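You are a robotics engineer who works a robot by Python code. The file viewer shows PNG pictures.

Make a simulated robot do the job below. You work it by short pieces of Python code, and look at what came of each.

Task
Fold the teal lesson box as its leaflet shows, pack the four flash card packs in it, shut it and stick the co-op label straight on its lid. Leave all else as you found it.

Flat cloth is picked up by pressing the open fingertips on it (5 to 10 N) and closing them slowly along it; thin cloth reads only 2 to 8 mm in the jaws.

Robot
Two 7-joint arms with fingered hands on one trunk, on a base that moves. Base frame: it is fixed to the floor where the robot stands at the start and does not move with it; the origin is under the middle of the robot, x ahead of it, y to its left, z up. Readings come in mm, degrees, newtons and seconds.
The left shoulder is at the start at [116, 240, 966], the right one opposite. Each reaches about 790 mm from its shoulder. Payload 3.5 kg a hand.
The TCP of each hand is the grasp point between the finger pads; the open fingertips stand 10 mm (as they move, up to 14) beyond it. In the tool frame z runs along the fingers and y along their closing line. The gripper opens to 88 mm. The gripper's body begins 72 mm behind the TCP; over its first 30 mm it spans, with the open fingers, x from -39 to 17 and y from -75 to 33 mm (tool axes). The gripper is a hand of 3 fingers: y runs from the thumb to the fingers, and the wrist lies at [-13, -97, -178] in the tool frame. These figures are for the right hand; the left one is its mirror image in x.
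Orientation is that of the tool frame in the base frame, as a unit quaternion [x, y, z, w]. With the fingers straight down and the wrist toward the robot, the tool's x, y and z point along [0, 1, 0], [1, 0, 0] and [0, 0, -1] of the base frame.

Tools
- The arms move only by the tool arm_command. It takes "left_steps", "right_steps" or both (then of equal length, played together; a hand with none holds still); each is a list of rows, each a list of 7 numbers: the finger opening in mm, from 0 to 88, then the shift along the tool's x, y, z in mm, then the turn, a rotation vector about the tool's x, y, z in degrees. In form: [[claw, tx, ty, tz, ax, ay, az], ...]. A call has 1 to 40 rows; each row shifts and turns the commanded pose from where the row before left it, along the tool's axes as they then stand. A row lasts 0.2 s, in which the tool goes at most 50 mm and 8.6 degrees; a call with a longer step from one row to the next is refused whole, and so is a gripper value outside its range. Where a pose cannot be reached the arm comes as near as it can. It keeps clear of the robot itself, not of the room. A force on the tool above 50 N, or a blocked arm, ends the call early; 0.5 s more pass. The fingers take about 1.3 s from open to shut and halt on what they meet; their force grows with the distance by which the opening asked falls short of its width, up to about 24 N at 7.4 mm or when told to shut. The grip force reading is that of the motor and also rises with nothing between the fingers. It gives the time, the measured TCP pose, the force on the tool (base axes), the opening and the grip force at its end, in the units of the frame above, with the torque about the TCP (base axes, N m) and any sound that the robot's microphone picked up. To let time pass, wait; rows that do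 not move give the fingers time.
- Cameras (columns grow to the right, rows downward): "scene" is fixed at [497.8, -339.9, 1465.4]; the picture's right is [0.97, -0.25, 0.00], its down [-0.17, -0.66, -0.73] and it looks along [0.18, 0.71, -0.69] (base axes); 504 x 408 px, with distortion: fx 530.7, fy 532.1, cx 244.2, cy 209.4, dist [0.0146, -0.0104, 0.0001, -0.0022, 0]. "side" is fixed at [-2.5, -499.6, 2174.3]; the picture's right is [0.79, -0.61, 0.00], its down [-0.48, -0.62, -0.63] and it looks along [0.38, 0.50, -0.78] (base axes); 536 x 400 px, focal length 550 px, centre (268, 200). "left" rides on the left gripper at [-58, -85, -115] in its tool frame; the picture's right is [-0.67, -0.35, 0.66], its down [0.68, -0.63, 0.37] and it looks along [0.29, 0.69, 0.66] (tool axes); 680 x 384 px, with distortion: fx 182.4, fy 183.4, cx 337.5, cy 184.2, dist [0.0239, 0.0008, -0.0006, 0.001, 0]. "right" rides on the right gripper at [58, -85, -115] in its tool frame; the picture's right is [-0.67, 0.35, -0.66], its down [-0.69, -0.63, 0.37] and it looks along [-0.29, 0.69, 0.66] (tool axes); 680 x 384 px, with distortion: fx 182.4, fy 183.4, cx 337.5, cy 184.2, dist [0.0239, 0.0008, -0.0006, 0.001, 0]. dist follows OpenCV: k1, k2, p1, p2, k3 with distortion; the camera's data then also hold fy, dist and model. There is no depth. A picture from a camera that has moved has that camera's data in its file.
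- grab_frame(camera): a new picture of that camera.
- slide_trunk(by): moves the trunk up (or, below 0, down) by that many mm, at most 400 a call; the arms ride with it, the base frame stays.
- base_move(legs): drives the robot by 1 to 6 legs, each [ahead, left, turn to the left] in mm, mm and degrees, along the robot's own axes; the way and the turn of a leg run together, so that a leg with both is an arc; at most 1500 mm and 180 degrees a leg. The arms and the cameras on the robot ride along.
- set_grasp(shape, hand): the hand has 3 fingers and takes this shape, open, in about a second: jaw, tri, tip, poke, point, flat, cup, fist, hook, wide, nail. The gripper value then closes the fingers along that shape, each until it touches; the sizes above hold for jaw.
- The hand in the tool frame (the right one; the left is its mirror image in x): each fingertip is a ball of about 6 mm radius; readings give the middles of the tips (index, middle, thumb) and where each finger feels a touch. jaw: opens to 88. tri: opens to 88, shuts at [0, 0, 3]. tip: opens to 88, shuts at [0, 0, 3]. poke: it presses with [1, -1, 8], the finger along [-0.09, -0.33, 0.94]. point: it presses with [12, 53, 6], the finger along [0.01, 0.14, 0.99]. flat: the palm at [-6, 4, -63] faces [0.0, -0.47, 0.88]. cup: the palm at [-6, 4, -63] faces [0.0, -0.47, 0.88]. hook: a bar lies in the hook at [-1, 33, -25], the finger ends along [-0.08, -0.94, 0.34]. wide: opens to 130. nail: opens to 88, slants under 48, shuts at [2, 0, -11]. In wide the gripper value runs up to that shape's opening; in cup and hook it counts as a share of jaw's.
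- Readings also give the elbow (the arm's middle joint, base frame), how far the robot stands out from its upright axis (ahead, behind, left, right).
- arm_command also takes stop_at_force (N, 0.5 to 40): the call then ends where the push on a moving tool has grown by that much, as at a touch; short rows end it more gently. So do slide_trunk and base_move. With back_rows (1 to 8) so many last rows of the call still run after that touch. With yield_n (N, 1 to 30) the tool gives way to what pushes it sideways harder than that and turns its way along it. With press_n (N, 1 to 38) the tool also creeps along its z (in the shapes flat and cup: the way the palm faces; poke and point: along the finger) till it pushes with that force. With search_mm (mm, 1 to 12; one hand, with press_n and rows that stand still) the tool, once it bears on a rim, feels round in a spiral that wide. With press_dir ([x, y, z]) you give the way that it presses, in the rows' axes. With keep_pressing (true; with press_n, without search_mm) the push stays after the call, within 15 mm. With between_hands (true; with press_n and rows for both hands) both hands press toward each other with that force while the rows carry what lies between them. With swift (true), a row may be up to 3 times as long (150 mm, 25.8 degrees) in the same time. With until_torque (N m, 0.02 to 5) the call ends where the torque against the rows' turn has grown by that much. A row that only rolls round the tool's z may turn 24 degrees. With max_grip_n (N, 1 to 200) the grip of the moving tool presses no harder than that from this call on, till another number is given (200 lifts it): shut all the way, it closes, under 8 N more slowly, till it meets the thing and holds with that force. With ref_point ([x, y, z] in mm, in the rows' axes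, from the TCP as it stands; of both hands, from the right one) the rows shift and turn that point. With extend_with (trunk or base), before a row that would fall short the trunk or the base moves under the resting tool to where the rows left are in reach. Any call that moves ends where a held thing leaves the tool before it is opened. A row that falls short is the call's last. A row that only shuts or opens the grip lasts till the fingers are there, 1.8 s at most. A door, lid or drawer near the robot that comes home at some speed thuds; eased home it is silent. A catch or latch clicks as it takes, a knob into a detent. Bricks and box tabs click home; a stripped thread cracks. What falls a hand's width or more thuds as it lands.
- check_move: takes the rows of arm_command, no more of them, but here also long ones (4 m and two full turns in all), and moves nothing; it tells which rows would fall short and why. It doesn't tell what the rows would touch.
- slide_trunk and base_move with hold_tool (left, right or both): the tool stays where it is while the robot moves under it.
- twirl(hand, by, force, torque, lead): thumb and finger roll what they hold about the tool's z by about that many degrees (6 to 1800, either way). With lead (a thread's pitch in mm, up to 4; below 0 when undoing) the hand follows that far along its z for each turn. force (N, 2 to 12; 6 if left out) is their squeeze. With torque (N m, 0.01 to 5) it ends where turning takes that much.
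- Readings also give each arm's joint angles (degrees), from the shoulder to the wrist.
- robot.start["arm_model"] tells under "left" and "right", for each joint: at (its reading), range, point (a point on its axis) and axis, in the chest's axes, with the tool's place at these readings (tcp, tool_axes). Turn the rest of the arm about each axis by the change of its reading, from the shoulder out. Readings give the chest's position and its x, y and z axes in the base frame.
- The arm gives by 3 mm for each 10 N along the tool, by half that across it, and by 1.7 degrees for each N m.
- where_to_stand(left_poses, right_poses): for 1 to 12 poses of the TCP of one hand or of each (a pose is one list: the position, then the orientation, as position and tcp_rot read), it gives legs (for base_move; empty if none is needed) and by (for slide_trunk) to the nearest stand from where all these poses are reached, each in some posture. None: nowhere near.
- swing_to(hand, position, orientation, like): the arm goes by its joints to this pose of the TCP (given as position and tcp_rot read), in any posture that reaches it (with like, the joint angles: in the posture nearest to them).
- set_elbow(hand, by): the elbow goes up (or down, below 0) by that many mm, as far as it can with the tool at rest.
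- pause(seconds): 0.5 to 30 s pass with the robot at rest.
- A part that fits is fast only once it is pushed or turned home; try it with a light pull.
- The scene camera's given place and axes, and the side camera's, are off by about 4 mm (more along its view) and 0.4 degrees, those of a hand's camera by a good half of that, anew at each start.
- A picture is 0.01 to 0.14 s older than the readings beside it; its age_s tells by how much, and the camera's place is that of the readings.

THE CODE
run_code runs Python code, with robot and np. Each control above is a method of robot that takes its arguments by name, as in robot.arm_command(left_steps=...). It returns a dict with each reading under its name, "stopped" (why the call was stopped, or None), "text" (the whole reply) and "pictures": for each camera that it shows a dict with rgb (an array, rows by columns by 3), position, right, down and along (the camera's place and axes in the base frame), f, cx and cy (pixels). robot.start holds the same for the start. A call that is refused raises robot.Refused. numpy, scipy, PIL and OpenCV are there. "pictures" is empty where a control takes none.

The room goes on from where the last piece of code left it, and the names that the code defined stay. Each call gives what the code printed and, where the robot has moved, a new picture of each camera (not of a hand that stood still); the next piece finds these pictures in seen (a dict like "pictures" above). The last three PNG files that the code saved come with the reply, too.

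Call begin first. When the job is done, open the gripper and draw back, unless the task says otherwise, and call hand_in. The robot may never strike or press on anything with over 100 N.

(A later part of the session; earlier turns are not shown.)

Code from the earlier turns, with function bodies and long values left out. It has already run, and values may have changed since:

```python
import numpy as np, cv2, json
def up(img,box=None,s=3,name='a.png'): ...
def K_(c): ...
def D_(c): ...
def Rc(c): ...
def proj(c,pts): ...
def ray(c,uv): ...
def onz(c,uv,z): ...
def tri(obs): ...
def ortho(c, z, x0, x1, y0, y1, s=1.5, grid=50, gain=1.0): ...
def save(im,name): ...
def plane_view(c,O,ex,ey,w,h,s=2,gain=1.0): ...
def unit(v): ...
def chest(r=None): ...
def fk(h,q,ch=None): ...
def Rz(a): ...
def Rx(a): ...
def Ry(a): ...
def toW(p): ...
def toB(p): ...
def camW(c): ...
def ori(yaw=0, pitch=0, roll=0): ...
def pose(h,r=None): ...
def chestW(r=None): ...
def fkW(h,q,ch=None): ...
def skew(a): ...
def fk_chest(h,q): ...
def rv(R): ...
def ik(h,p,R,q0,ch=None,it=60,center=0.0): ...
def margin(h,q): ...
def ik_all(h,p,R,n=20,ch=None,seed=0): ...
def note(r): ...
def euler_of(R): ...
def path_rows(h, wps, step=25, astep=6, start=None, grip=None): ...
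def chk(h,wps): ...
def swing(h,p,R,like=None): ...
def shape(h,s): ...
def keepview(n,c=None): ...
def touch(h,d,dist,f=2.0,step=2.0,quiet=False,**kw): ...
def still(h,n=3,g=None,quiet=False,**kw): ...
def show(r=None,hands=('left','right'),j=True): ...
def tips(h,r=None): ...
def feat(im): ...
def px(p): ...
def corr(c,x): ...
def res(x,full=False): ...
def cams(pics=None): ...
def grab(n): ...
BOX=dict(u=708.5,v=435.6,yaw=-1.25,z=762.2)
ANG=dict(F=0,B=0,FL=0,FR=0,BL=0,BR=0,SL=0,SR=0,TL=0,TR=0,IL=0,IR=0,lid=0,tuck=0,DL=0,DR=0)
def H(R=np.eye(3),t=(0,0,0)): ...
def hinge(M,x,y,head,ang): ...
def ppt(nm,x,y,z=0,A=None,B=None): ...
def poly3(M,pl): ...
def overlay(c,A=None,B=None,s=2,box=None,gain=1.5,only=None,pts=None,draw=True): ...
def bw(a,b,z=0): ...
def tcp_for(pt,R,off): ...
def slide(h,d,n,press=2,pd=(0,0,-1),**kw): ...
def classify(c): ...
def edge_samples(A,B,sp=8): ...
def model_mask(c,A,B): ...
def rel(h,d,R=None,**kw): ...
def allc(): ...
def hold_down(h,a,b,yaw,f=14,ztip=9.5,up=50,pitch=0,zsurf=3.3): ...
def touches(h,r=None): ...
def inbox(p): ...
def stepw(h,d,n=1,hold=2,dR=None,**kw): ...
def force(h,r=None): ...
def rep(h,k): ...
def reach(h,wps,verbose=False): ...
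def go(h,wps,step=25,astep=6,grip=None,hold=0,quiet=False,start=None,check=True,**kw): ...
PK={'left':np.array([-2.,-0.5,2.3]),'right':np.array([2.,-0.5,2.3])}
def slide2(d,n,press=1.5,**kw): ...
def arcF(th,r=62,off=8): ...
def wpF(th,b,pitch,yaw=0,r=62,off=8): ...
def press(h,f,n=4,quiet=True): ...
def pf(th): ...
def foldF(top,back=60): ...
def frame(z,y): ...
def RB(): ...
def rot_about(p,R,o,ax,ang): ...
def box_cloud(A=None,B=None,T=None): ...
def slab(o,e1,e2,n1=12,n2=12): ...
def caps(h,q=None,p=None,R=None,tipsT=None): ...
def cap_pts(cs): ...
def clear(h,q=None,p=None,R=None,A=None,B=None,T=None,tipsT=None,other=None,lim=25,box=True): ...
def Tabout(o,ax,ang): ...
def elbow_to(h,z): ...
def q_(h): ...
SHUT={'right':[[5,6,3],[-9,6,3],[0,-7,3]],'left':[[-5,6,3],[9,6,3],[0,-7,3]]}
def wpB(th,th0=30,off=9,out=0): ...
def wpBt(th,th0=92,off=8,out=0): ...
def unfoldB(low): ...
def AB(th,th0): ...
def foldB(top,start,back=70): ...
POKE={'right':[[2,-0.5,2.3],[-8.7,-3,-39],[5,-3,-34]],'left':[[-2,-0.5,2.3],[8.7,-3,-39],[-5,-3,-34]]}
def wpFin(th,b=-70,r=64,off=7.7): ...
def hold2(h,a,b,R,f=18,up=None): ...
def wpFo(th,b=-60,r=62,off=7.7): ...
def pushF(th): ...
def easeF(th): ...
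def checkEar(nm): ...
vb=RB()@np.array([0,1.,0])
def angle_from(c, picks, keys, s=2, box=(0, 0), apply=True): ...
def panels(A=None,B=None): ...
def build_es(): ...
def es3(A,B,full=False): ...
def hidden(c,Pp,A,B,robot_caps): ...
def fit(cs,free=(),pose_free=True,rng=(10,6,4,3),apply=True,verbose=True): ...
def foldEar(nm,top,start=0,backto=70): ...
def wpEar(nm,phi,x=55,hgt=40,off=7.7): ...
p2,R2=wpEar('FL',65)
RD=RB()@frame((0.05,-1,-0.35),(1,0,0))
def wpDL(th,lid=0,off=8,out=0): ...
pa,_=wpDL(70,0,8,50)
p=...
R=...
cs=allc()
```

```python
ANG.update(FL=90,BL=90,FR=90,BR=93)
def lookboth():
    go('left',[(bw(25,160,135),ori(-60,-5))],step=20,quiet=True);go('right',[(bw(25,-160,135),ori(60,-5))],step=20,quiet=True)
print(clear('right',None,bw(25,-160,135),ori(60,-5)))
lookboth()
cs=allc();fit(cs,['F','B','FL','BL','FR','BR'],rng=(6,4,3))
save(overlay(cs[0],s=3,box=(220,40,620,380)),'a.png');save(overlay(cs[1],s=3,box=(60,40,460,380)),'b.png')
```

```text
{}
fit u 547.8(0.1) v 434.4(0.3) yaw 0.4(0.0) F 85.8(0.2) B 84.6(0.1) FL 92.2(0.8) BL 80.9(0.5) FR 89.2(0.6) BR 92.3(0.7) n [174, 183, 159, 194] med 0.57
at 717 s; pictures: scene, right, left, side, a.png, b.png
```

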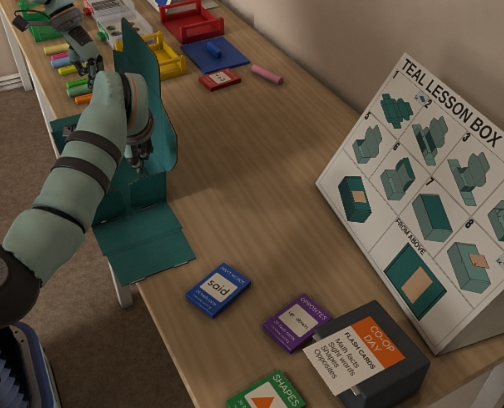

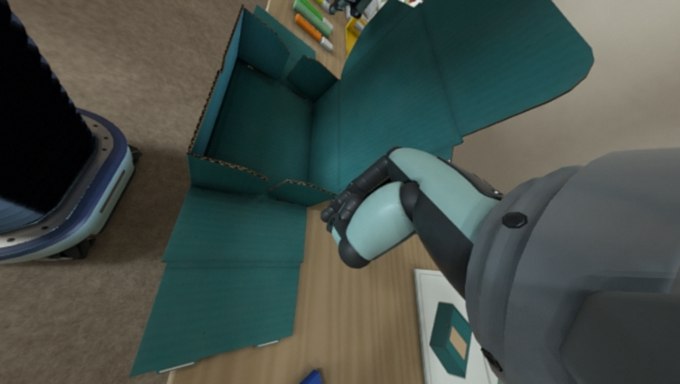

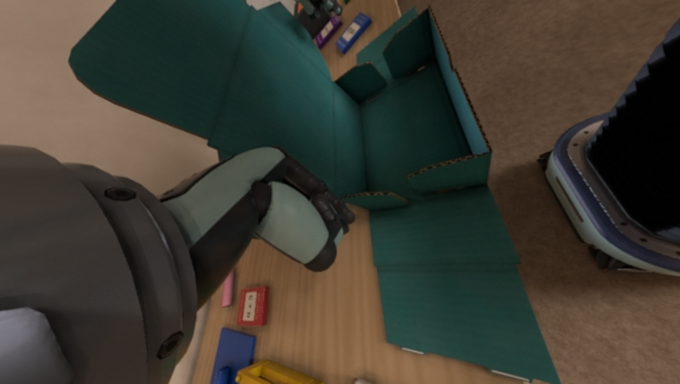

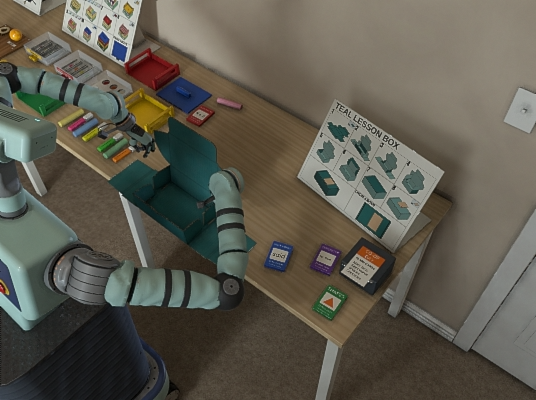

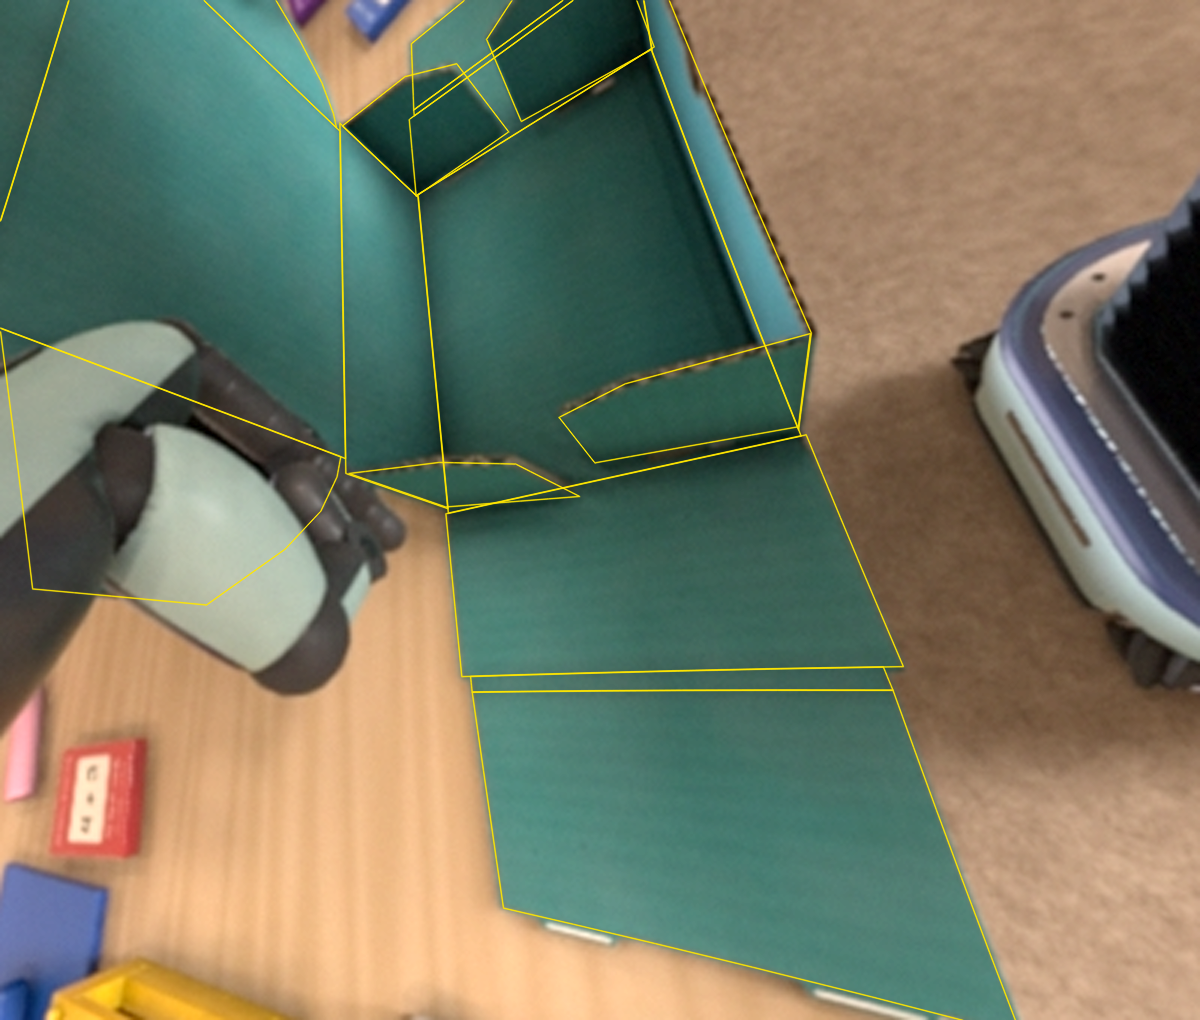

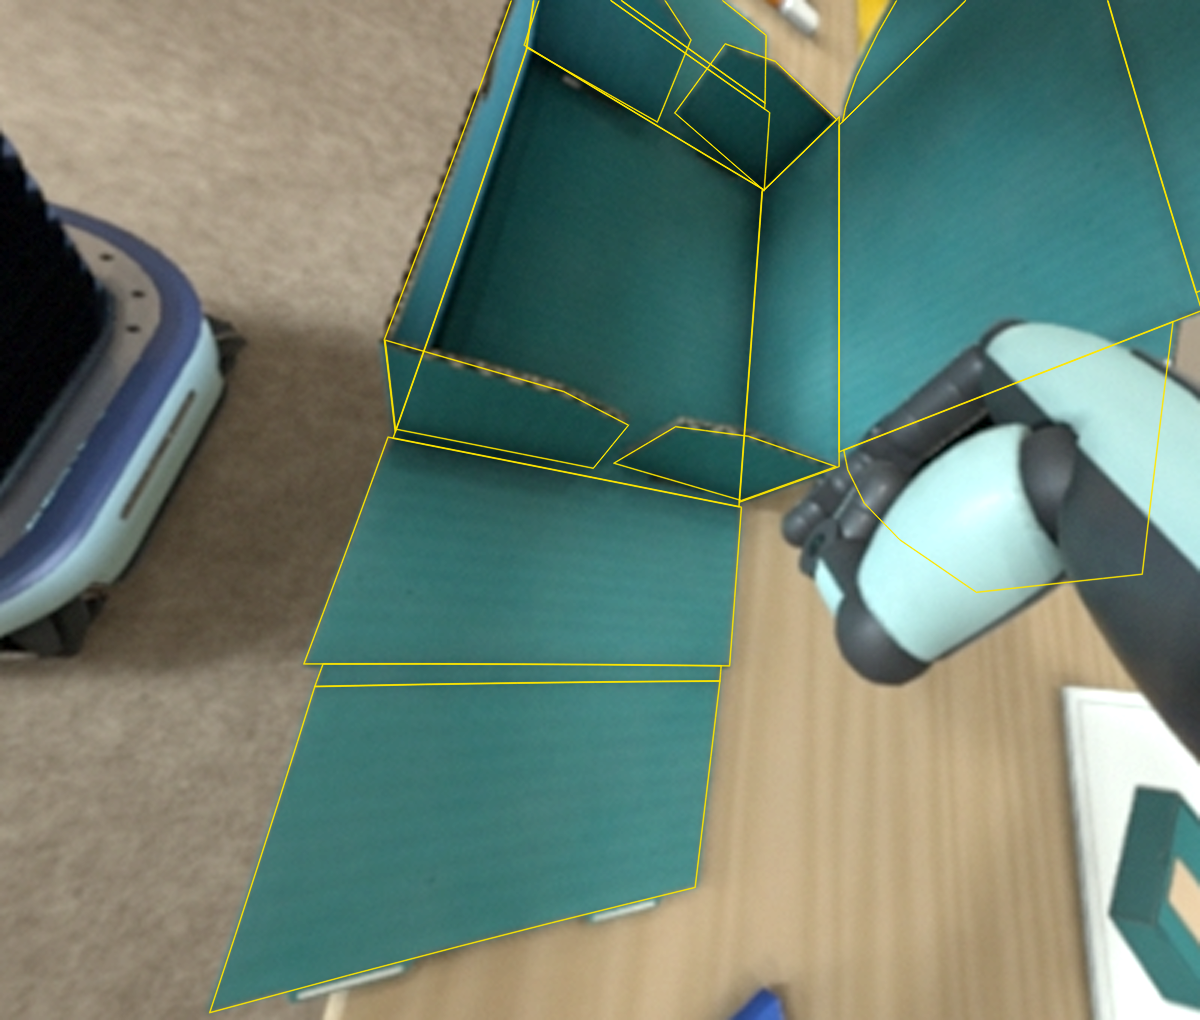

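```python
def oriS(h,rollv,zv=0.35):
    s=1 if h=='right' else -1;c,sn=np.cos(np.radians(rollv)),np.sin(np.radians(rollv))
    y0=np.array([0,s*c,sn]);z=np.array([1,0,0])+zv*y0
    return RB()@frame(z,y0)
def wpS(h,th,R,a=-57,r=62,off=7.9):
    nm='SR' if h=='right' else 'SL';s=1 if h=='right' else -1
    return tcp_for(ppt(nm,r,s*a,-off,{nm:th}),R,PK[h]),R
print(inbox(ppt('SR',62,-57,0,{'SR':0})),inbox(ppt('SL',62,57,0,{'SL':0})))
for rollv in(0,30,60):
    R=oriS('right',rollv);print('roll',rollv)
    for m,q,el in ik_all('right',*wpS('right',0,R),14)[:3]: print('  ',round(m),np.round(q),el)
    print(reach('right',[(bw(-60,-260,120),ori(60,30)),(bw(-130,-200,60),R),wpS('right',-8,R,-95),wpS('right',0,R),wpS('right',45,R),wpS('right',90,R)],True)[0])
```

```text
[ -57.  -176.5    1.7] [-57.  176.5   1.7]
roll 0
   47 [ -2.  28.  -9.  97. -70.  55. -28.] [ 80.2  67.3 844.2]
   46 [  3.  46. -28.  98. -32.  40. -47.] [115.6   0.9 888.5]
   41 [ -3.  18.   1.  97. -87.  66. -25.] [ 73.2 113.8 825.8]
    [489.5 174.  880.5] q [  6  55   6 112 124 -65 -36] err 0.0 elbow [137.1 -40.7 937.2] wrist [414.1  18.  986.1]
    [419.1 233.5 820.5] q [ -13    3   19  118  126  -91 -146] err 0.0 elbow [ 15.  182.2 825.6] wrist [284.3  82.4 833.2]
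    [451.6 258.6 747.7] q [  -5   -5   21  101  121  -96 -156] err 0.0 elbow [ 58.5 221.4 814. ] wrist [316.8 107.5 760.4]
    [489.6 257.2 756.3] q [   1   -4   23   97  119  -95 -154] err 0.0 elbow [ 92.7 216.6 809.5] wrist [354.8 106.1 769. ]
    [489.5 269.8 802.5] q [   0   -3   19  108  116  -91 -146] err 0.0 elbow [ 84.  214.9 810.2] wrist [354.7 118.6 815.1]
    [489.3 311.3 826.2] q [  -2   -5   11  114  108  -83 -144] err 0.0 elbow [ 75.7 224.3 811.5] wrist [354.4 160.2 838.9]
4.300985082870044e-13
roll 30
   55 [  5.  32. -25.  79. -27.  73. -58.] [121.   57.7 847.3]
   33 [  1.  10.   4.  78. -69.  86. -39.] [ 96.7 151.8 813.9]
   16 [   6.   -7.   28.   79. -100.  106.  -37.] [116.5 228.4 809.3]
    [489.5 174.  880.5] q [  6  55   6 112 124 -65 -36] err 0.0 elbow [137.1 -40.7 937.2] wrist [414.1  18.  986.1]
    [419.1 233.5 820.5] q [  -9   -7   25  103  150 -103 -140] err 0.0 elbow [ 38.5 231.3 819. ] wrist [284.2  96.2 756.3]
    [451.6 257.7 747.3] q [   2  -11   31   82  148 -113 -147] err 0.0 elbow [ 93.2 246.8 812. ] wrist [316.7 120.3 683.2]
    [489.6 256.2 755.9] q [   9  -11   35   79  144 -112 -146] err 0.0 elbow [127.  246.9 811.4] wrist [354.7 118.9 691.7]
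    [489.5 268.8 802. ] q [   5  -13   30   92  140 -105 -141] err 0.0 elbow [109.9 261.6 813.7] wrist [354.6 131.5 737.9]
    [489.3 310.3 825.8] q [   1  -16   22   99  134  -96 -144] err 0.0 elbow [ 93.6 279.5 818.3] wrist [354.3 173.  761.6]
1.4301514994950963e-12
roll 60
   43 [ 11.  20. -27.  60. -23. 102. -62.] [147.5 116.1 823.7]
   27 [  8.   4.   4.  60. -56. 105. -46.] [129.5 186.1 809.4]
   2 [   8.   13.  -12.   60. -155. -102. -170.] [133.8 148.7 814.4]
    [489.5 174.  880.5] q [  6  55   6 112 124 -65 -36] err 0.0 elbow [137.1 -40.7 937.2] wrist [414.1  18.  986.1]
    [419.1 233.5 820.5] q [  -6  -21   30   96  156 -102 -129] err 77.9 elbow [ 58.6 300.2 828.9] wrist [278.9 156.  714. ]
    [451.6 257.1 746.5] q [  20  -21   68   69  156 -141 -115] err 45.9 elbow [165.9 294.9 825.7] wrist [309.1 132.9 636.4]
    [489.6 255.6 755.1] q [  25  -21   66   62  162 -142 -116] err 1.9 elbow [189.8 296.2 830.9] wrist [354.4 169.  632.6]
    [489.6 268.2 801.2] q [  10  -20   38   77  160 -114 -132] err 0.0 elbow [133.4 294.5 822.1] wrist [354.3 181.2 677.4]
    [489.3 309.7 825. ] q [   4  -21   24   84  158 -101 -142] err 0.0 elbow [107.1 302.8 824.5] wrist [354.  222.7 701.2]
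77.85555109368195
at 717 s; pictures: none, as the robot has not moved
```

```python
go('right',[(bw(-30,-250,130),ori(60,20))],step=20,quiet=True)
go('left',[(bw(-10,150,150),ori(-85,5))],step=20,quiet=True)
shape('left','jaw')
RHL=ori(-90+BOX['yaw'],3)
q,e=ik('left',bw(-3,42,11),RHL,q_('left'));print(clear('left',q,bw(-3,42,11),RHL,tipsT=SHUT['left']))
go('left',[(bw(-8,100,140),RHL,0)],quiet=True)
hold2('left',-3,42,RHL,22,110)
RSd=oriS('right',0)
W_=[(bw(-60,-260,120),ori(60,30)),(bw(-130,-200,60),RSd),wpS('right',-8,RSd,-95),wpS('right',-4,RSd),wpS('right',45,RSd),wpS('right',90,RSd)]
chk('right',W_)
for th in(0,45,90): print(clear('right',None,*wpS('right',th,RSd),A={'SR':th},tipsT=POKE['right']))
```

```text
[[-3.7, 44.7, 3.5], [9.2, 45.8, 4.7], [-0.2, -46.1, 2.3]] 80.1
{'fing': ('base', -1), 'fing_table': 2, 'thumb': ('base', -2), 'thumb_table': 1}
L [544.2 476.3 770.7] ypr [-89.6   3.4   0.3] F [ 0.4  0.7 16.4] w 0.0 g 24.6 q [ 78  43 -86  86 122 -42 -39]
every row is in reach
right fingertips at the last pose, as now bent (base frame): [[417.0, 408.0, 822.0], [383.0, 383.0, 831.0], [388.0, 386.0, 819.0]]
{'fing': ('SR', 0), 'fing_table': 4, 'thumb': ('IR', 0)}
{'fing': ('SR', -4), 'thumb': ('SR', 17)}
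{'fing': ('SR', -5), 'thumb': ('SR', 18)}
at 729 s; pictures: scene, right, left, side
```

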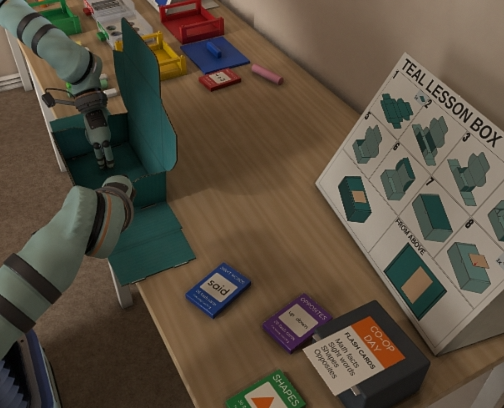

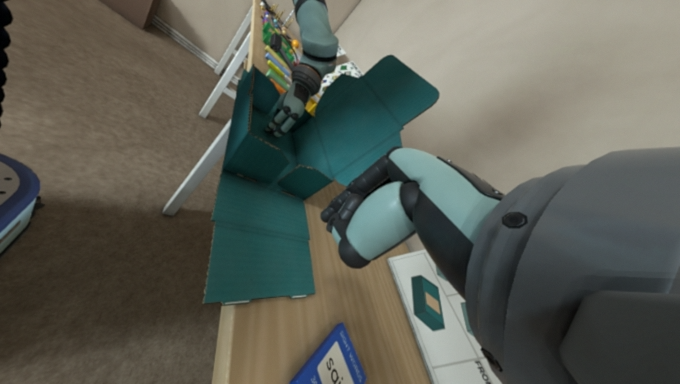

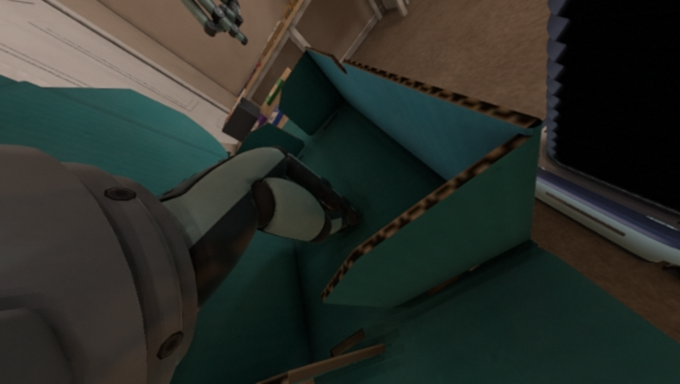

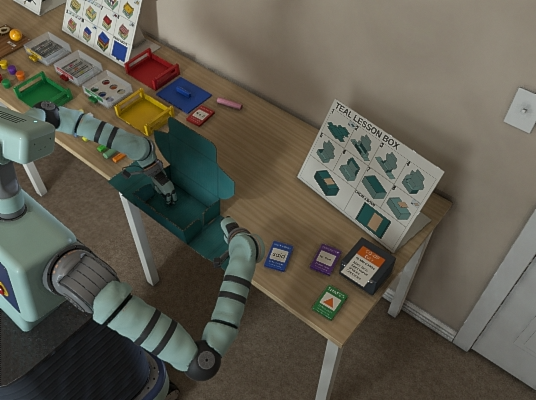

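```python
cs=allc();fit(cs,[],rng=(6,4,3))
def wpS2(h,th,off=7.9):
    return wpS(h,th,oriS(h,0,np.interp(th,[0,60],[0.35,1.0])),np.interp(th,[10,40],[-57,-48]),62,off)
go('right',[(bw(-75,-260,120),ori(60,30)),(bw(-135,-200,60),RSd),wpS('right',-8,RSd,-100)],step=20,quiet=True);show(hands=('right',))
go('right',[wpS('right',-8,RSd,-57)],step=5,stop_at_force=2);rep('right',0)
for th in(0,10,25,45,65,80):
    go('right',[wpS2('right',th)],step=5,hold=2,quiet=True);print(th,end=' ');rep('right',0)
print(force('left'))
ANG['SR']=80;cs=allc();fit(cs,['SR','TR'],rng=(14,10,6,4,3))
save(overlay(cs[1],s=2),'a.png');save(overlay(cs[2],s=4,box=(20,40,280,300)),'b.png')
```

```text
fit u 547.8(0.1) v 433.3(0.3) yaw 0.2(0.1) n [90, 238, 174, 227] med 0.51
R [447.  258.1 746.9] ypr [109.9   0.  -89.9] F [ 0.7  0.1 -0.3] w 0.2 g 0.0 q [  -8    7   10  100  126  -80 -164]
R [490.5 257.8 748. ] ypr [109.5   0.1 -90.1] F [-0.3  0.4  0. ] w 0.2 g 0.0 q [  -1    8   10   95  124  -78 -163]
tip [ -56.4 -174.7  -14.5] tcp [ -57.9 -175.4  -12.5] F [-0.3  0.4  0. ] w 0.2 touch None 
0 tip [ -58.5 -177.7   -6.8] tcp [ -60.  -178.3   -4.8] F [ 0.1 -0.1 -0.3] w 0.2 touch None 
10 tip [ -57.2 -174.8    4.3] tcp [ -59.4 -176.7    5.8] F [-0.2 -0.9 -1.3] w 0.2 touch [ -56.4 -172.2    9. ] 
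25 tip [ -51.3 -175.4   20.7] tcp [ -53.8 -174.1   22.7] F [-2.4  0.6 -3.3] w 0.2 touch [ -48.8 -170.5   24.8] 
45 tip [ -51.3 -160.6   41.5] tcp [ -51.2 -167.1   42.9] F [-0.2 -1.3 -1.8] w 0.2 touch [ -47.8 -156.6   46. ] 
65 tip [ -48.1 -145.5   54.8] tcp [ -49.3 -147.5   56.8] F [ 0.3 -1.7 -0.9] w 0.2 touch [ -45.1 -140.    60.3] 
80 tip [ -48.  -132.6   59.9] tcp [ -49.7 -134.9   61.8] F [ 0.8 -2.  -0.5] w 0.2 touch [ -45.7 -125.3   57.6] 
[ 3.1  0.3 21.6]
fit u 549.6(0.2) v 434.3(0.3) yaw 1.5(0.1) SR 83.0(0.5) TR -4.7(1.1) n [98, 39, 166, 234] med 0.52
at 746 s; pictures: scene, right, side, a.png, b.png
```

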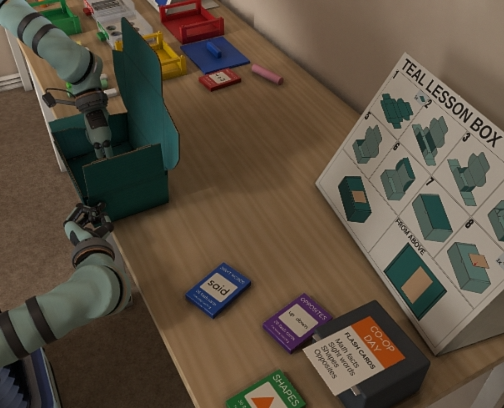

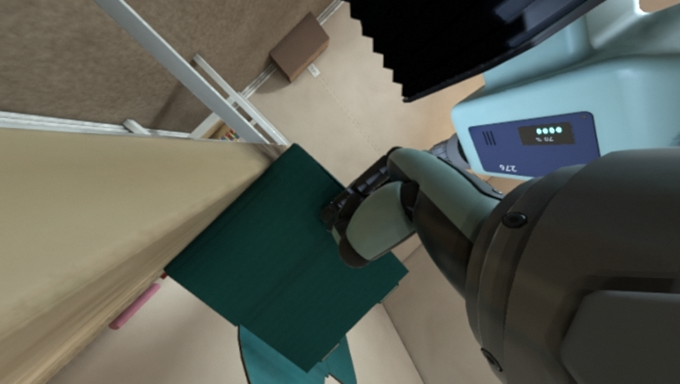

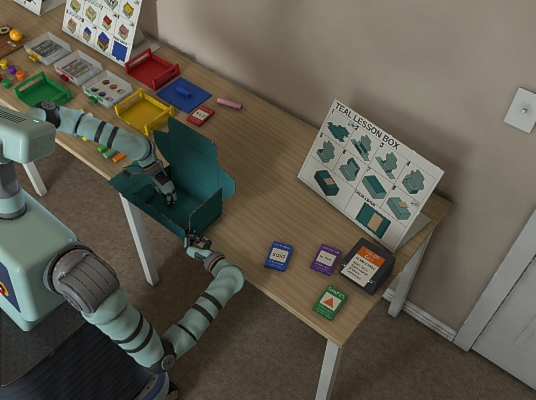

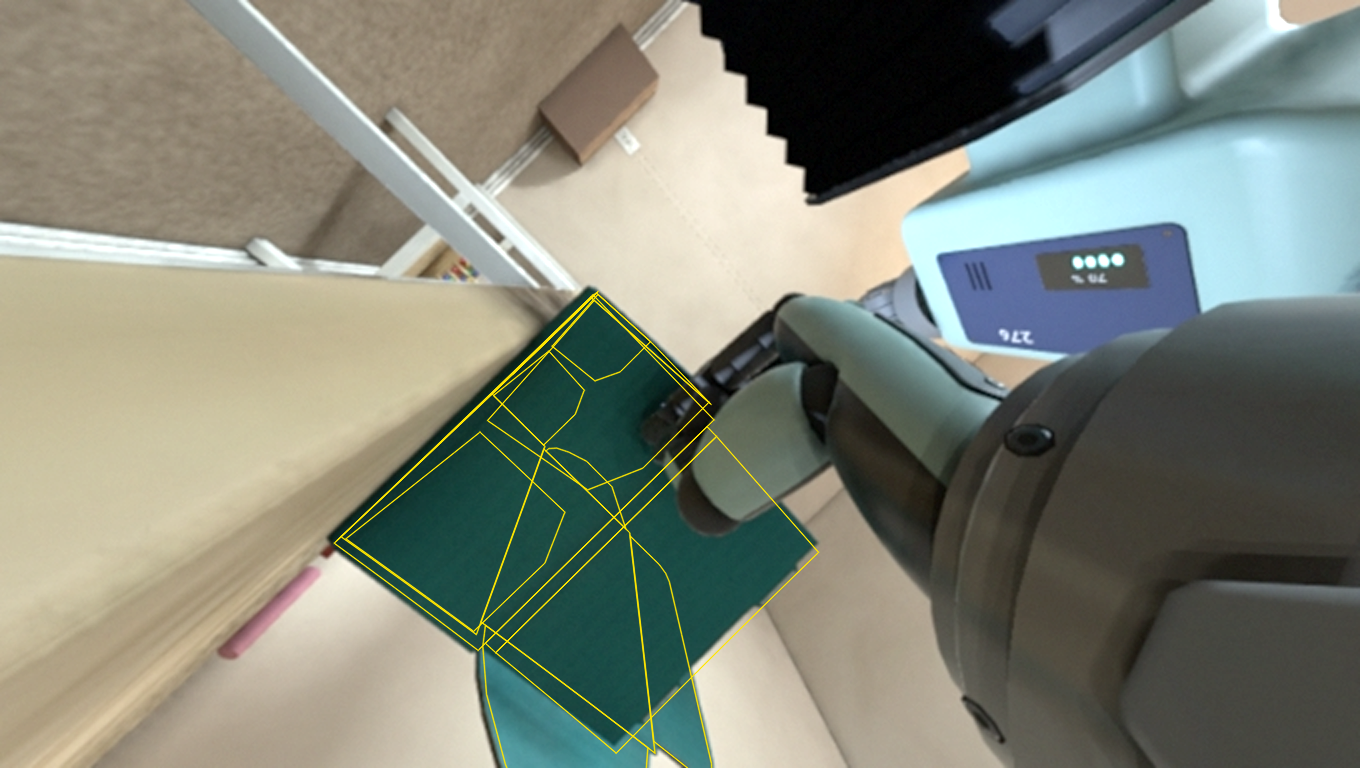

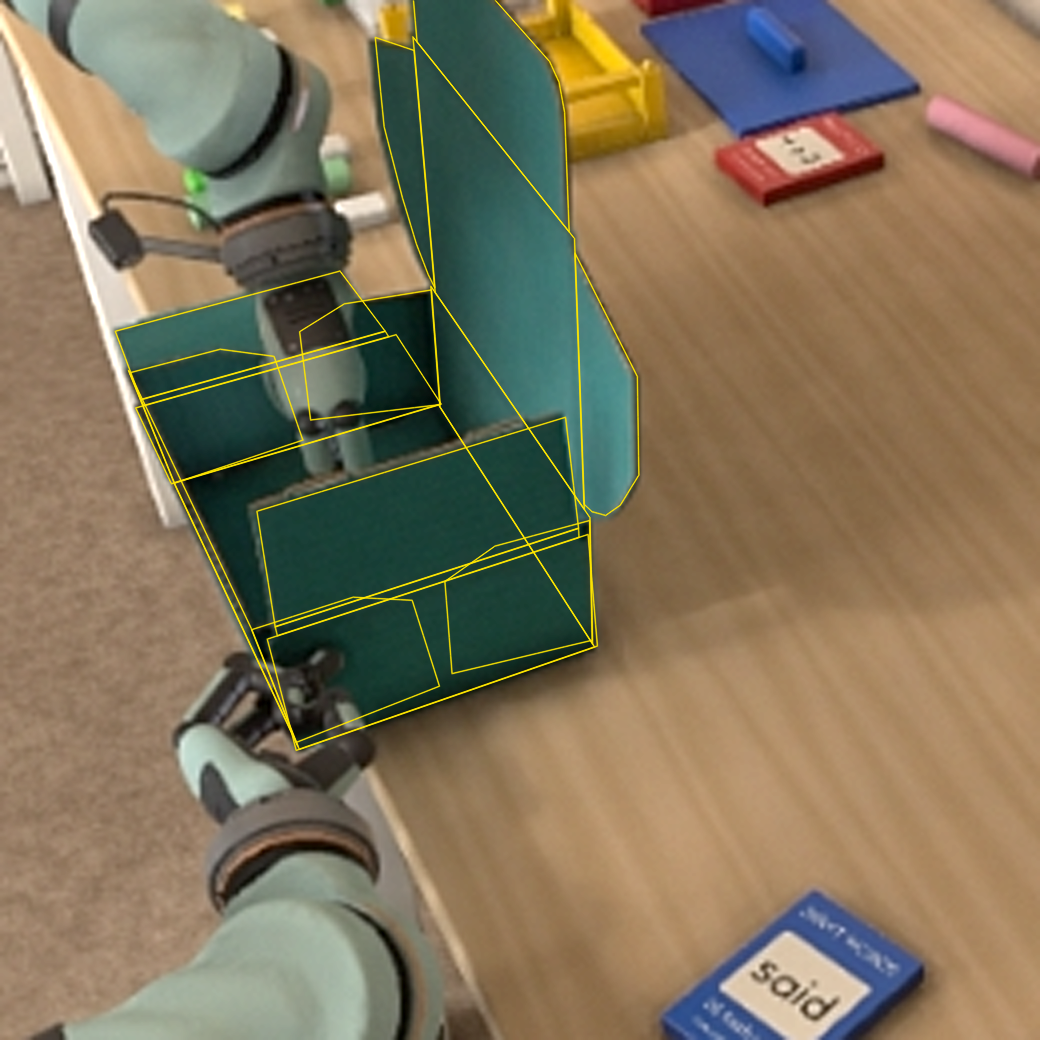

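```python
ANG['TR']=0
for th in(86,90,92):
    go('right',[wpS2('right',th)],step=3,hold=2,quiet=True);print(th,end=' ');rep('right',0)
    if force('right')[1]<-4.5: break
p,R=pose('right')
go('right',[wpS2('right',70),wpS2('right',45)],step=8,quiet=True)
p,R=pose('right');go('right',[(p+[-50,-20,10],R),(bw(-125,-260,110),ori(75,30,-35)),(bw(-20,-300,130),ori(90,50))],step=20,quiet=True);show(hands=('right',))
shape('right','jaw')
JT={}
for g in(88,70,50,30,15,0,70):
    r=still('right',1,g=g,quiet=True);JT[g]=np.array(r['right_fingertips']);print(g,r['right_gripper_width'],r['right_fingertips'])
ANG['SR']=60;cs=allc();fit(cs,['SR','TR','F','B'],rng=(20,14,10,6,4,3))
save(overlay(cs[1],s=2),'a.png')
```

```text
86 tip [ -50.4 -127.6   64.9] tcp [ -51.8 -128.9   67.2] F [ 0.1 -1.7  0.2] w 0.2 touch [ -47.6 -120.4   63.3] 
90 tip [ -48.8 -123.7   62.3] tcp [ -50.2 -124.9   64.6] F [-1.7 -4.3  1. ] w 0.2 touch [ -45.1 -117.2   60.4] 
92 tip [ -47.7 -121.8   63.2] tcp [ -49.9 -122.5   64.8] F [-2.7 -8.  -0.8] w 0.2 touch [ -42.8 -116.4   61.1] 
    [454.7 250.8 814.1] q [   3   19   11  100  142 -103 -142] err 0.0 elbow [102.4 103.1 825.8] wrist [386.5  60.  826. ]
    [431.3 171.2 870.5] q [-11  29  21 130 110 -69 -62] err 0.0 elbow [ 29.5  52.2 861.9] wrist [301.2  40.  954.5]
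    [537.3 133.9 890.5] q [  38   27   31   63  156 -148  -20] err 48.4 elbow [286.1  79.1 892.6] wrist [537.9 -57.5 915.3]
Traceback (most recent call last):
  File "code78", line 8, in <module>
    p,R=pose('right');go('right',[(p+[-50,-20,10],R),(bw(-125,-260,110),ori(75,30,-35)),(bw(-20,-300,130),ori(90,50))],step=20,quiet=True);show(hands=('right',))
                      ~~^^^^^^^^^^^^^^^^^^^^^^^^^^^^^^^^^^^^^^^^^^^^^^^^^^^^^^^^^^^^^^^^^^^^^^^^^^^^^^^^^^^^^^^^^^^^^^^^^^^^^^^^^^^^^^^^^^
  File "code30", line 17, in go
    if e>3 or q[3]<20: reach(h,wps,True);raise RuntimeError('unreachable %.1f'%e)
                                         ^^^^^^^^^^^^^^^^^^^^^^^^^^^^^^^^^^^^^^^^
RuntimeError: unreachable 48.4
at 752 s; pictures: scene, right, side
```

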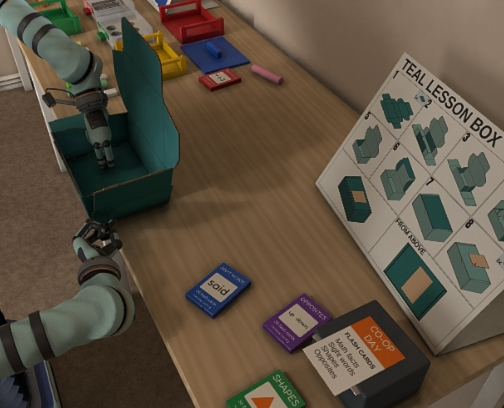

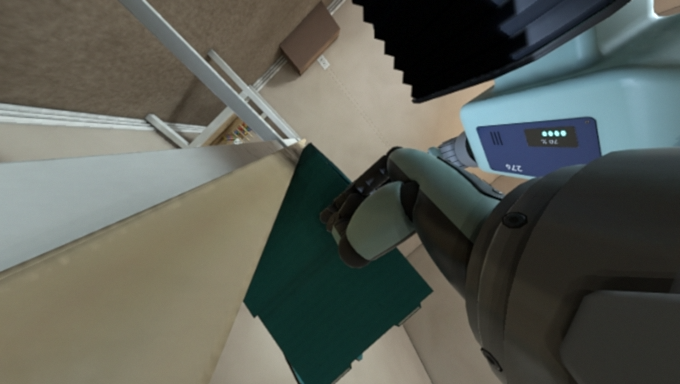

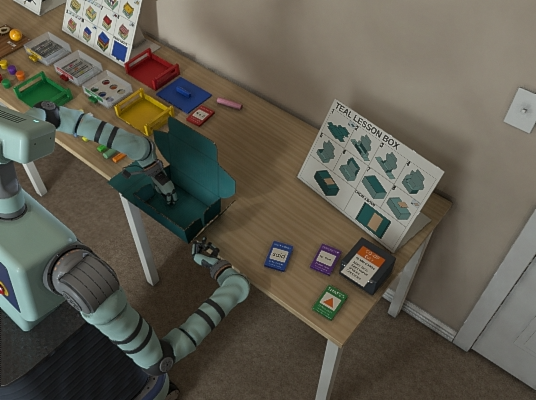

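```python
p,R=pose('right');go('right',[(p+[-50,-20,10],R),(bw(-125,-260,110),ori(75,30,-35)),(bw(-80,-290,150),ori(60,20))],step=20,quiet=True);show(hands=('right',))
shape('right','jaw')
JT={}
for g in(88,70,50,30,15,0,70):
    r=still('right',1,g=g,quiet=True);JT[g]=np.array(r['right_fingertips']);print(g,r['right_gripper_width'],r['right_fingertips'])
ANG['SR']=60;cs=allc();fit(cs,['SR','TR','F','B'],rng=(20,14,10,6,4,3))
save(overlay(cs[1],s=2),'a.png')
```

```text
R [477.2 143.2 909.4] ypr [59.7 19.9  0.3] F [-0.6 -0.1  0.5] w 0.2 g 0.0 q [  4  78   2 115 133 -55 -36]
[[3.2, 44.0, 3.7], [-10.1, 43.7, 3.5], [0.5, -48.0, 2.2]] 79.1
88 81.8 [[5.2, 47.6, 2.8], [-10.4, 49.1, 3.3], [0.6, -51.2, 1.6]]
70 74.3 [[5.5, 40.2, 5.2], [-9.8, 40.7, 2.9], [-0.7, -40.2, 3.6]]
50 48.1 [[4.5, 30.7, 3.1], [-9.6, 31.2, 3.2], [0.1, -30.0, 3.7]]
30 27.6 [[5.1, 19.8, 3.6], [-9.5, 19.6, 2.3], [0.1, -18.3, 2.2]]
15 15.4 [[5.1, 12.0, 2.1], [-8.6, 13.1, 4.0], [0.4, -11.0, 1.9]]
0 0.1 [[5.8, 1.3, 3.7], [-8.9, 1.3, 1.8], [-2.1, -1.4, 1.3]]
70 69.2 [[4.6, 39.9, 2.4], [-9.1, 40.5, 4.2], [0.0, -41.5, 1.5]]
fit u 550.5(0.4) v 434.7(0.2) yaw 1.3(0.1) SR 64.7(0.9) TR -7.2(1.8) F 84.0(0.3) B 84.6(0.1) n [115, 213, 163, 217] med 0.48
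at 765 s; pictures: scene, right, side, a.png
```

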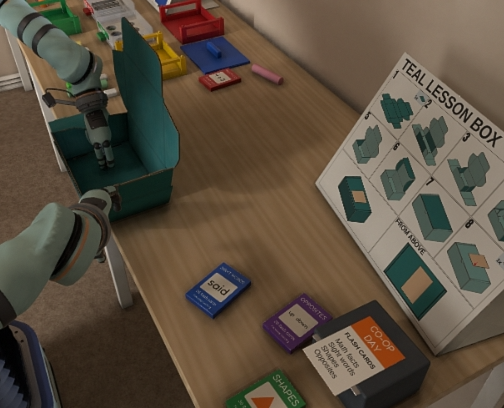

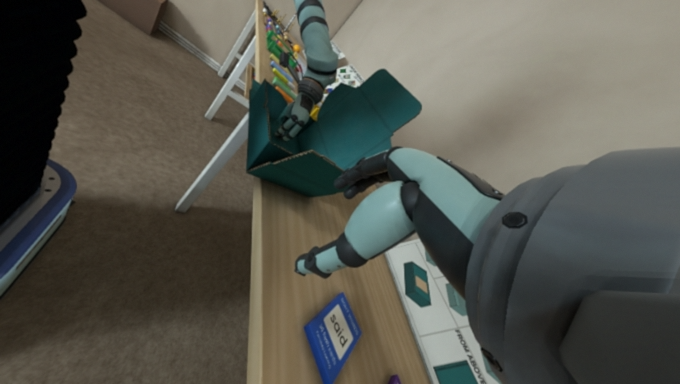

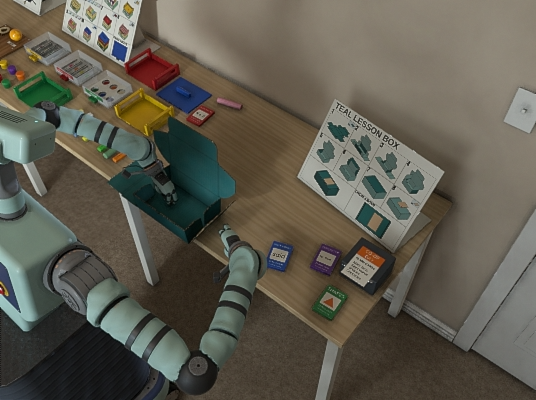

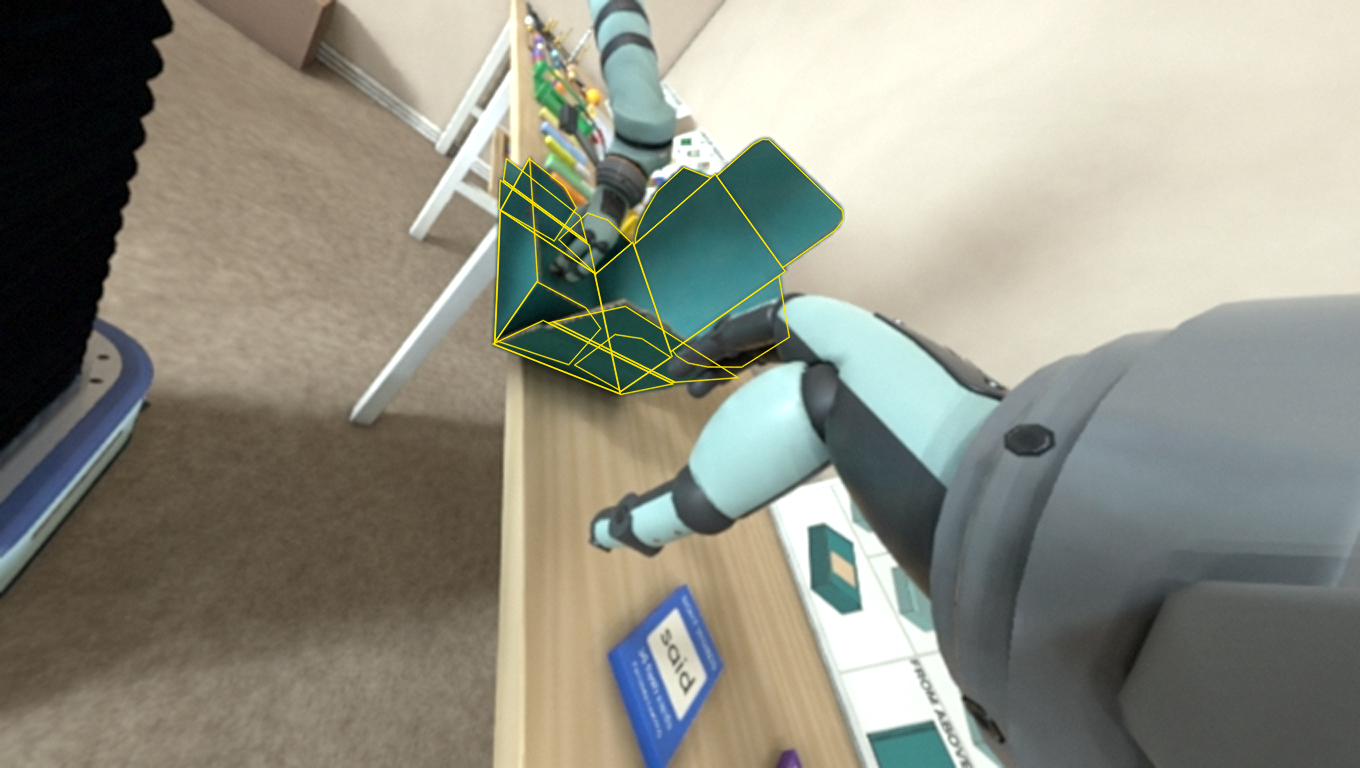

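```python
ANG.update(SR=61,TR=0)
def roll_wp(h,th,phi,a=-12,r=47,off=7.8):
    nm='R' if h=='right' else 'L';s=1 if h=='right' else -1
    A={'S'+nm:th,'T'+nm:phi/2,'I'+nm:phi/2}
    pf=inbox(ppt('I'+nm,r,0,-off,A));i,z=114.5+s*pf[1],pf[2]
    if phi<=90: pit,dist=40,80.6
    else:
        zt=np.interp(phi,[90,120,150,180],[35,36,35,z]);pit=np.degrees(np.arctan2(z-zt,i+8));dist=np.hypot(z-zt,i+8)
    R=ori(90*s+BOX['yaw'],pit);w=dist-10.6
    return tcp_for(bw(a,pf[1],z),R,(0,dist/2,3)),R,float(np.clip(w,0,88)),A
def tips_for(h,w):
    s=1 if h=='right' else -1;y=w/2+5.3;return [[5*s,y,3],[-9*s,y,3],[0,-y,2]]
SEQ=[(48,0),(61,0),(75,0),(90,0),(90,30),(90,60),(90,90),(90,120),(90,150),(90,180)]
for dv in(0,-120):
    ch=chestW();ch=(ch[0]+[0,dv,0],ch[1]);print('shift',dv)
    for m,q,el in ik_all('right',*roll_wp('right',90,0)[:2],16,ch)[:4]:
        out=[];q0=q.copy()
        for th,ph in SEQ:
            p,R,w,A=roll_wp('right',th,ph);q,e=ik('right',p,R,q,ch,center=.3);out.append((round(margin('right',q)),round(e)))
        print(np.round(q0),el,np.round(q),out)
for th,ph in SEQ:
    p,R,w,A=roll_wp('right',th,ph);print(th,ph,inbox(p),round(euler_of(R)[1]),round(w),clear('right',None,p,R,A=A,tipsT=tips_for('right',w),other=caps('left',q_('left'),*pose('left'))))
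```

```text
shift 0
[ 40.  49. -26.  81. -74.  85.  73.] [283.1  10.3 948.3] [ 64.  53. -62.  91. -97.  66. 110.] [(63, 0), (70, 0), (67, 0), (63, 0), (61, 0), (61, 0), (64, 0), (59, 0), (55, 0), (53, 0)]
[ 56.  64. -60.  82. -38.  70.  59.] [ 308.2  -18.8 1031.6] [ 82.  57. -91.  91. -70.  47. 107.] [(64, 0), (70, 0), (66, 0), (62, 0), (60, 0), (61, 0), (63, 0), (59, 0), (55, 0), (53, 0)]
[ 65.  66. -76.  82. -24.  68.  51.] [ 321.9  -17.6 1064.9] [  89.   56. -101.   91.  -59.   41.  103.] [(64, 0), (71, 0), (66, 0), (62, 0), (60, 0), (60, 0), (63, 0), (59, 0), (55, 0), (46, 0)]
[  88.   65. -112.   82. -139.  -71. -111.] [ 354.9    7.3 1128.4] [ 114.   41. -144.   90. -145.  -34. -113.] [(30, 0), (28, 0), (27, 0), (26, 0), (27, 0), (28, 0), (30, 0), (24, 0), (13, 0), (3, 0)]
shift -120
[ 47.  41. -36.  86. -74.  66.  87.] [317.8 -65.2 938.8] [ 76.  38. -75.  85. -96.  56. 126.] [(66, 0), (62, 0), (59, 0), (58, 0), (58, 0), (59, 0), (57, 0), (60, 0), (56, 0), (46, 0)]
[ 72.  55. -80.  87. -18.  48.  59.] [ 364.2  -89.4 1054.1] [ 102.   36. -114.   85.  -41.   28.  109.] [(65, 0), (61, 0), (58, 0), (57, 0), (57, 0), (60, 0), (63, 0), (60, 0), (44, 0), (33, 0)]
[  38.   15.   -3.   86.  122. -101.  -35.] [288.2  35.  865.7] [ 52.  20. -33.  84.  95. -95. -15.] [(31, 0), (33, 0), (37, 0), (40, 0), (37, 0), (35, 0), (33, 0), (36, 0), (40, 0), (43, 0)]
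[  95.   52. -116.   87. -129.  -55. -123.] [ 397.6  -51.6 1134.4] [ 117.   24. -141.   84. -137.  -29. -109.] [(30, 0), (31, 0), (31, 0), (32, 0), (33, 0), (34, 0), (34, 0), (27, 0), (16, 0), (6, 0)]
48 0 [ -12.  -241.1   70.6] 40 70 {'fing': ('IR', -3)}
61 0 [ -12.  -217.9   89.3] 40 70 {'fing': ('IR', 0)}
75 0 [ -12.  -188.9  103.1] 40 70 {'fing': ('IR', 0)}
90 0 [ -12.  -155.1  109.6] 40 70 {'fing': ('IR', 0)}
90 30 [ -12.  -128.9  107. ] 40 70 {'fing': ('IR', 0)}
90 60 [ -12.  -107.2   92. ] 40 70 {'fing': ('IR', 0), 'thumb': ('SR', 14)}
90 90 [-12.  -95.7  68.5] 40 70 {'fing': ('IR', 0), 'thumb': ('SR', 3)}
90 120 [-12.  -94.8  53.8] 27 55 {'fing': ('IR', 0), 'thumb': ('SR', 0)}
90 150 [ -12.  -100.9   42.7] 12 35 {'palm': ('IR', 20), 'fing': ('IR', 0), 'thumb': ('SR', 0)}
90 180 [ -12.  -111.3   35.7] 0 12 {'palm': ('IR', 14), 'fing': ('IR', 0), 'thumb': ('SR', 0)}
at 765 s; pictures: none, as the robot has not moved
```

```python
pS=np.array([500,80,1000.]);RS=ori(65,20)
go('right',[(pS,RS)],quiet=True)
p,R,w,A=roll_wp('right',48,0);q,e=ik('right',p,R,[50,60,-50,82,-50,75,62]);q,e=ik('right',pS,RS,q);print(q,e,q_('right'))
swing('right',pS,RS,q)
```

```text
[ 36.8 106.  -37.   99.2 -34.8  63.5  81.2] 0.027310816006579804 [ 13.1  81.9   9.6  98.6 153.2 -81.2 -34.4]
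R [500.7  78.9 999.1] ypr [65.  20.  -0.2] F [-0.3  0.1  0.2] w 69.5 g 0.1 q [ 36 108 -37 100 -32  63  79]
at 770 s; pictures: scene, right, side
```

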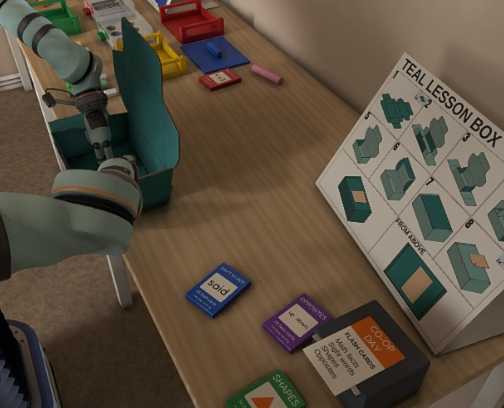

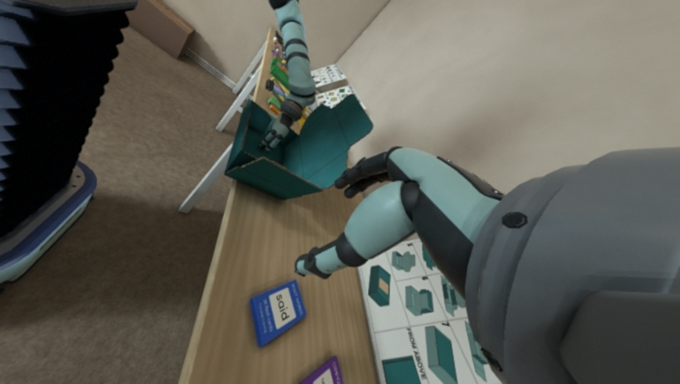

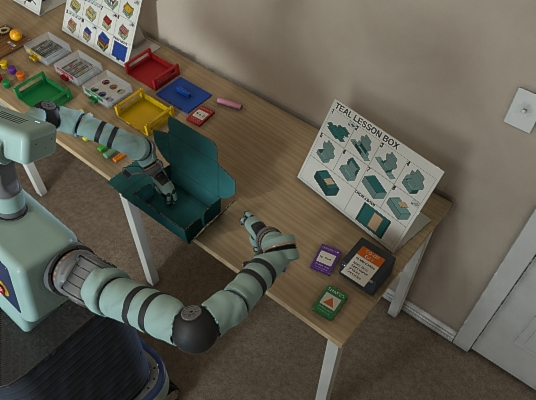

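```python
cs=allc();fit(cs,['SR','F','B'],rng=(6,4,3))
def rollmove(h,th,ph,step=5,**kw):
    p,R,w,A=roll_wp(h,th,ph);r=go(h,[(p,R,w)],step=step,hold=2,quiet=True,**kw);ANG.update(A)
    print(th,ph,'F',force(h),'w',r[h+'_gripper_width'],'g',r[h+'_grasp_force'],[None if x is None else inbox(x) for x in touches(h)],[l for l in r['text'].split('\n') if 'sound' in l or 'click' in l or 'heard' in l],r['stopped'] or '')
    return r
p,R,w,A=roll_wp('right',52,0)
go('right',[(p-vb*45+[0,0,50],R,70),(p-vb*25+[0,0,5],R)],step=20,quiet=True);print(clear('right',q_('right'),*pose('right')))
for th,ph in[(55,0),(70,0),(85,0),(90,5),(90,25),(90,45),(90,60)]:
    r=rollmove('right',th,ph)
    if np.linalg.norm(force('right'))>9: break
cs=allc();fit(cs,['SR','TR','IR','F','B'],rng=(14,10,6,4,3))
save(overlay(cs[1],s=2),'a.png');save(overlay(cs[0],s=2),'c.png');save(overlay(cs[3],s=6,box=(100,110,280,270)),'b.png')
```

```text
fit u 549.7(0.3) v 434.7(0.2) yaw 1.3(0.1) SR 61.2(0.2) F 84.4(0.3) B 84.4(0.1) n [116, 230, 148, 232] med 0.5
{}
55 0 F [-0.   0.4  0.6] w 69.5 g 0.0 [None, None, None] [] 
70 0 F [-0.1  0.  -0.2] w 69.5 g 0.1 [None, None, None] [] 
85 0 F [ 0.6 -0.5 -0. ] w 69.6 g 0.1 [array([ -21. , -127.5,  129.1]), None, None] [] 
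90 5 F [ 0.3 -1.  -0.1] w 68.5 g 0.0 [array([ -22.3, -108.9,  132.8]), None, None] [] 
90 25 F [-0.1 -2.3  0.7] w 68.6 g 0.1 [array([-17.7, -94.2, 128.4]), array([ -5.5, -96.2, 126.4]), None] [] 
90 45 F [ 0.3 -1.7  2. ] w 69.2 g 0.1 [None, array([ -4. , -80.3, 121.1]), None] [] 
90 60 F [ 0.6 -1.6  1.4] w 69.1 g 0.1 [None, array([ -2.2, -67.9, 112.7]), None] [] 
fit u 549.5(0.2) v 433.3(0.3) yaw 1.5(0.1) SR 89.7(1.1) TR 28.3(22.0) IR 32.7(23.0) F 84.9(0.2) B 84.4(0.1) n [96, 105, 122, 219] med 0.45
at 784 s; pictures: scene, right, side, a.png, c.png, b.png
```

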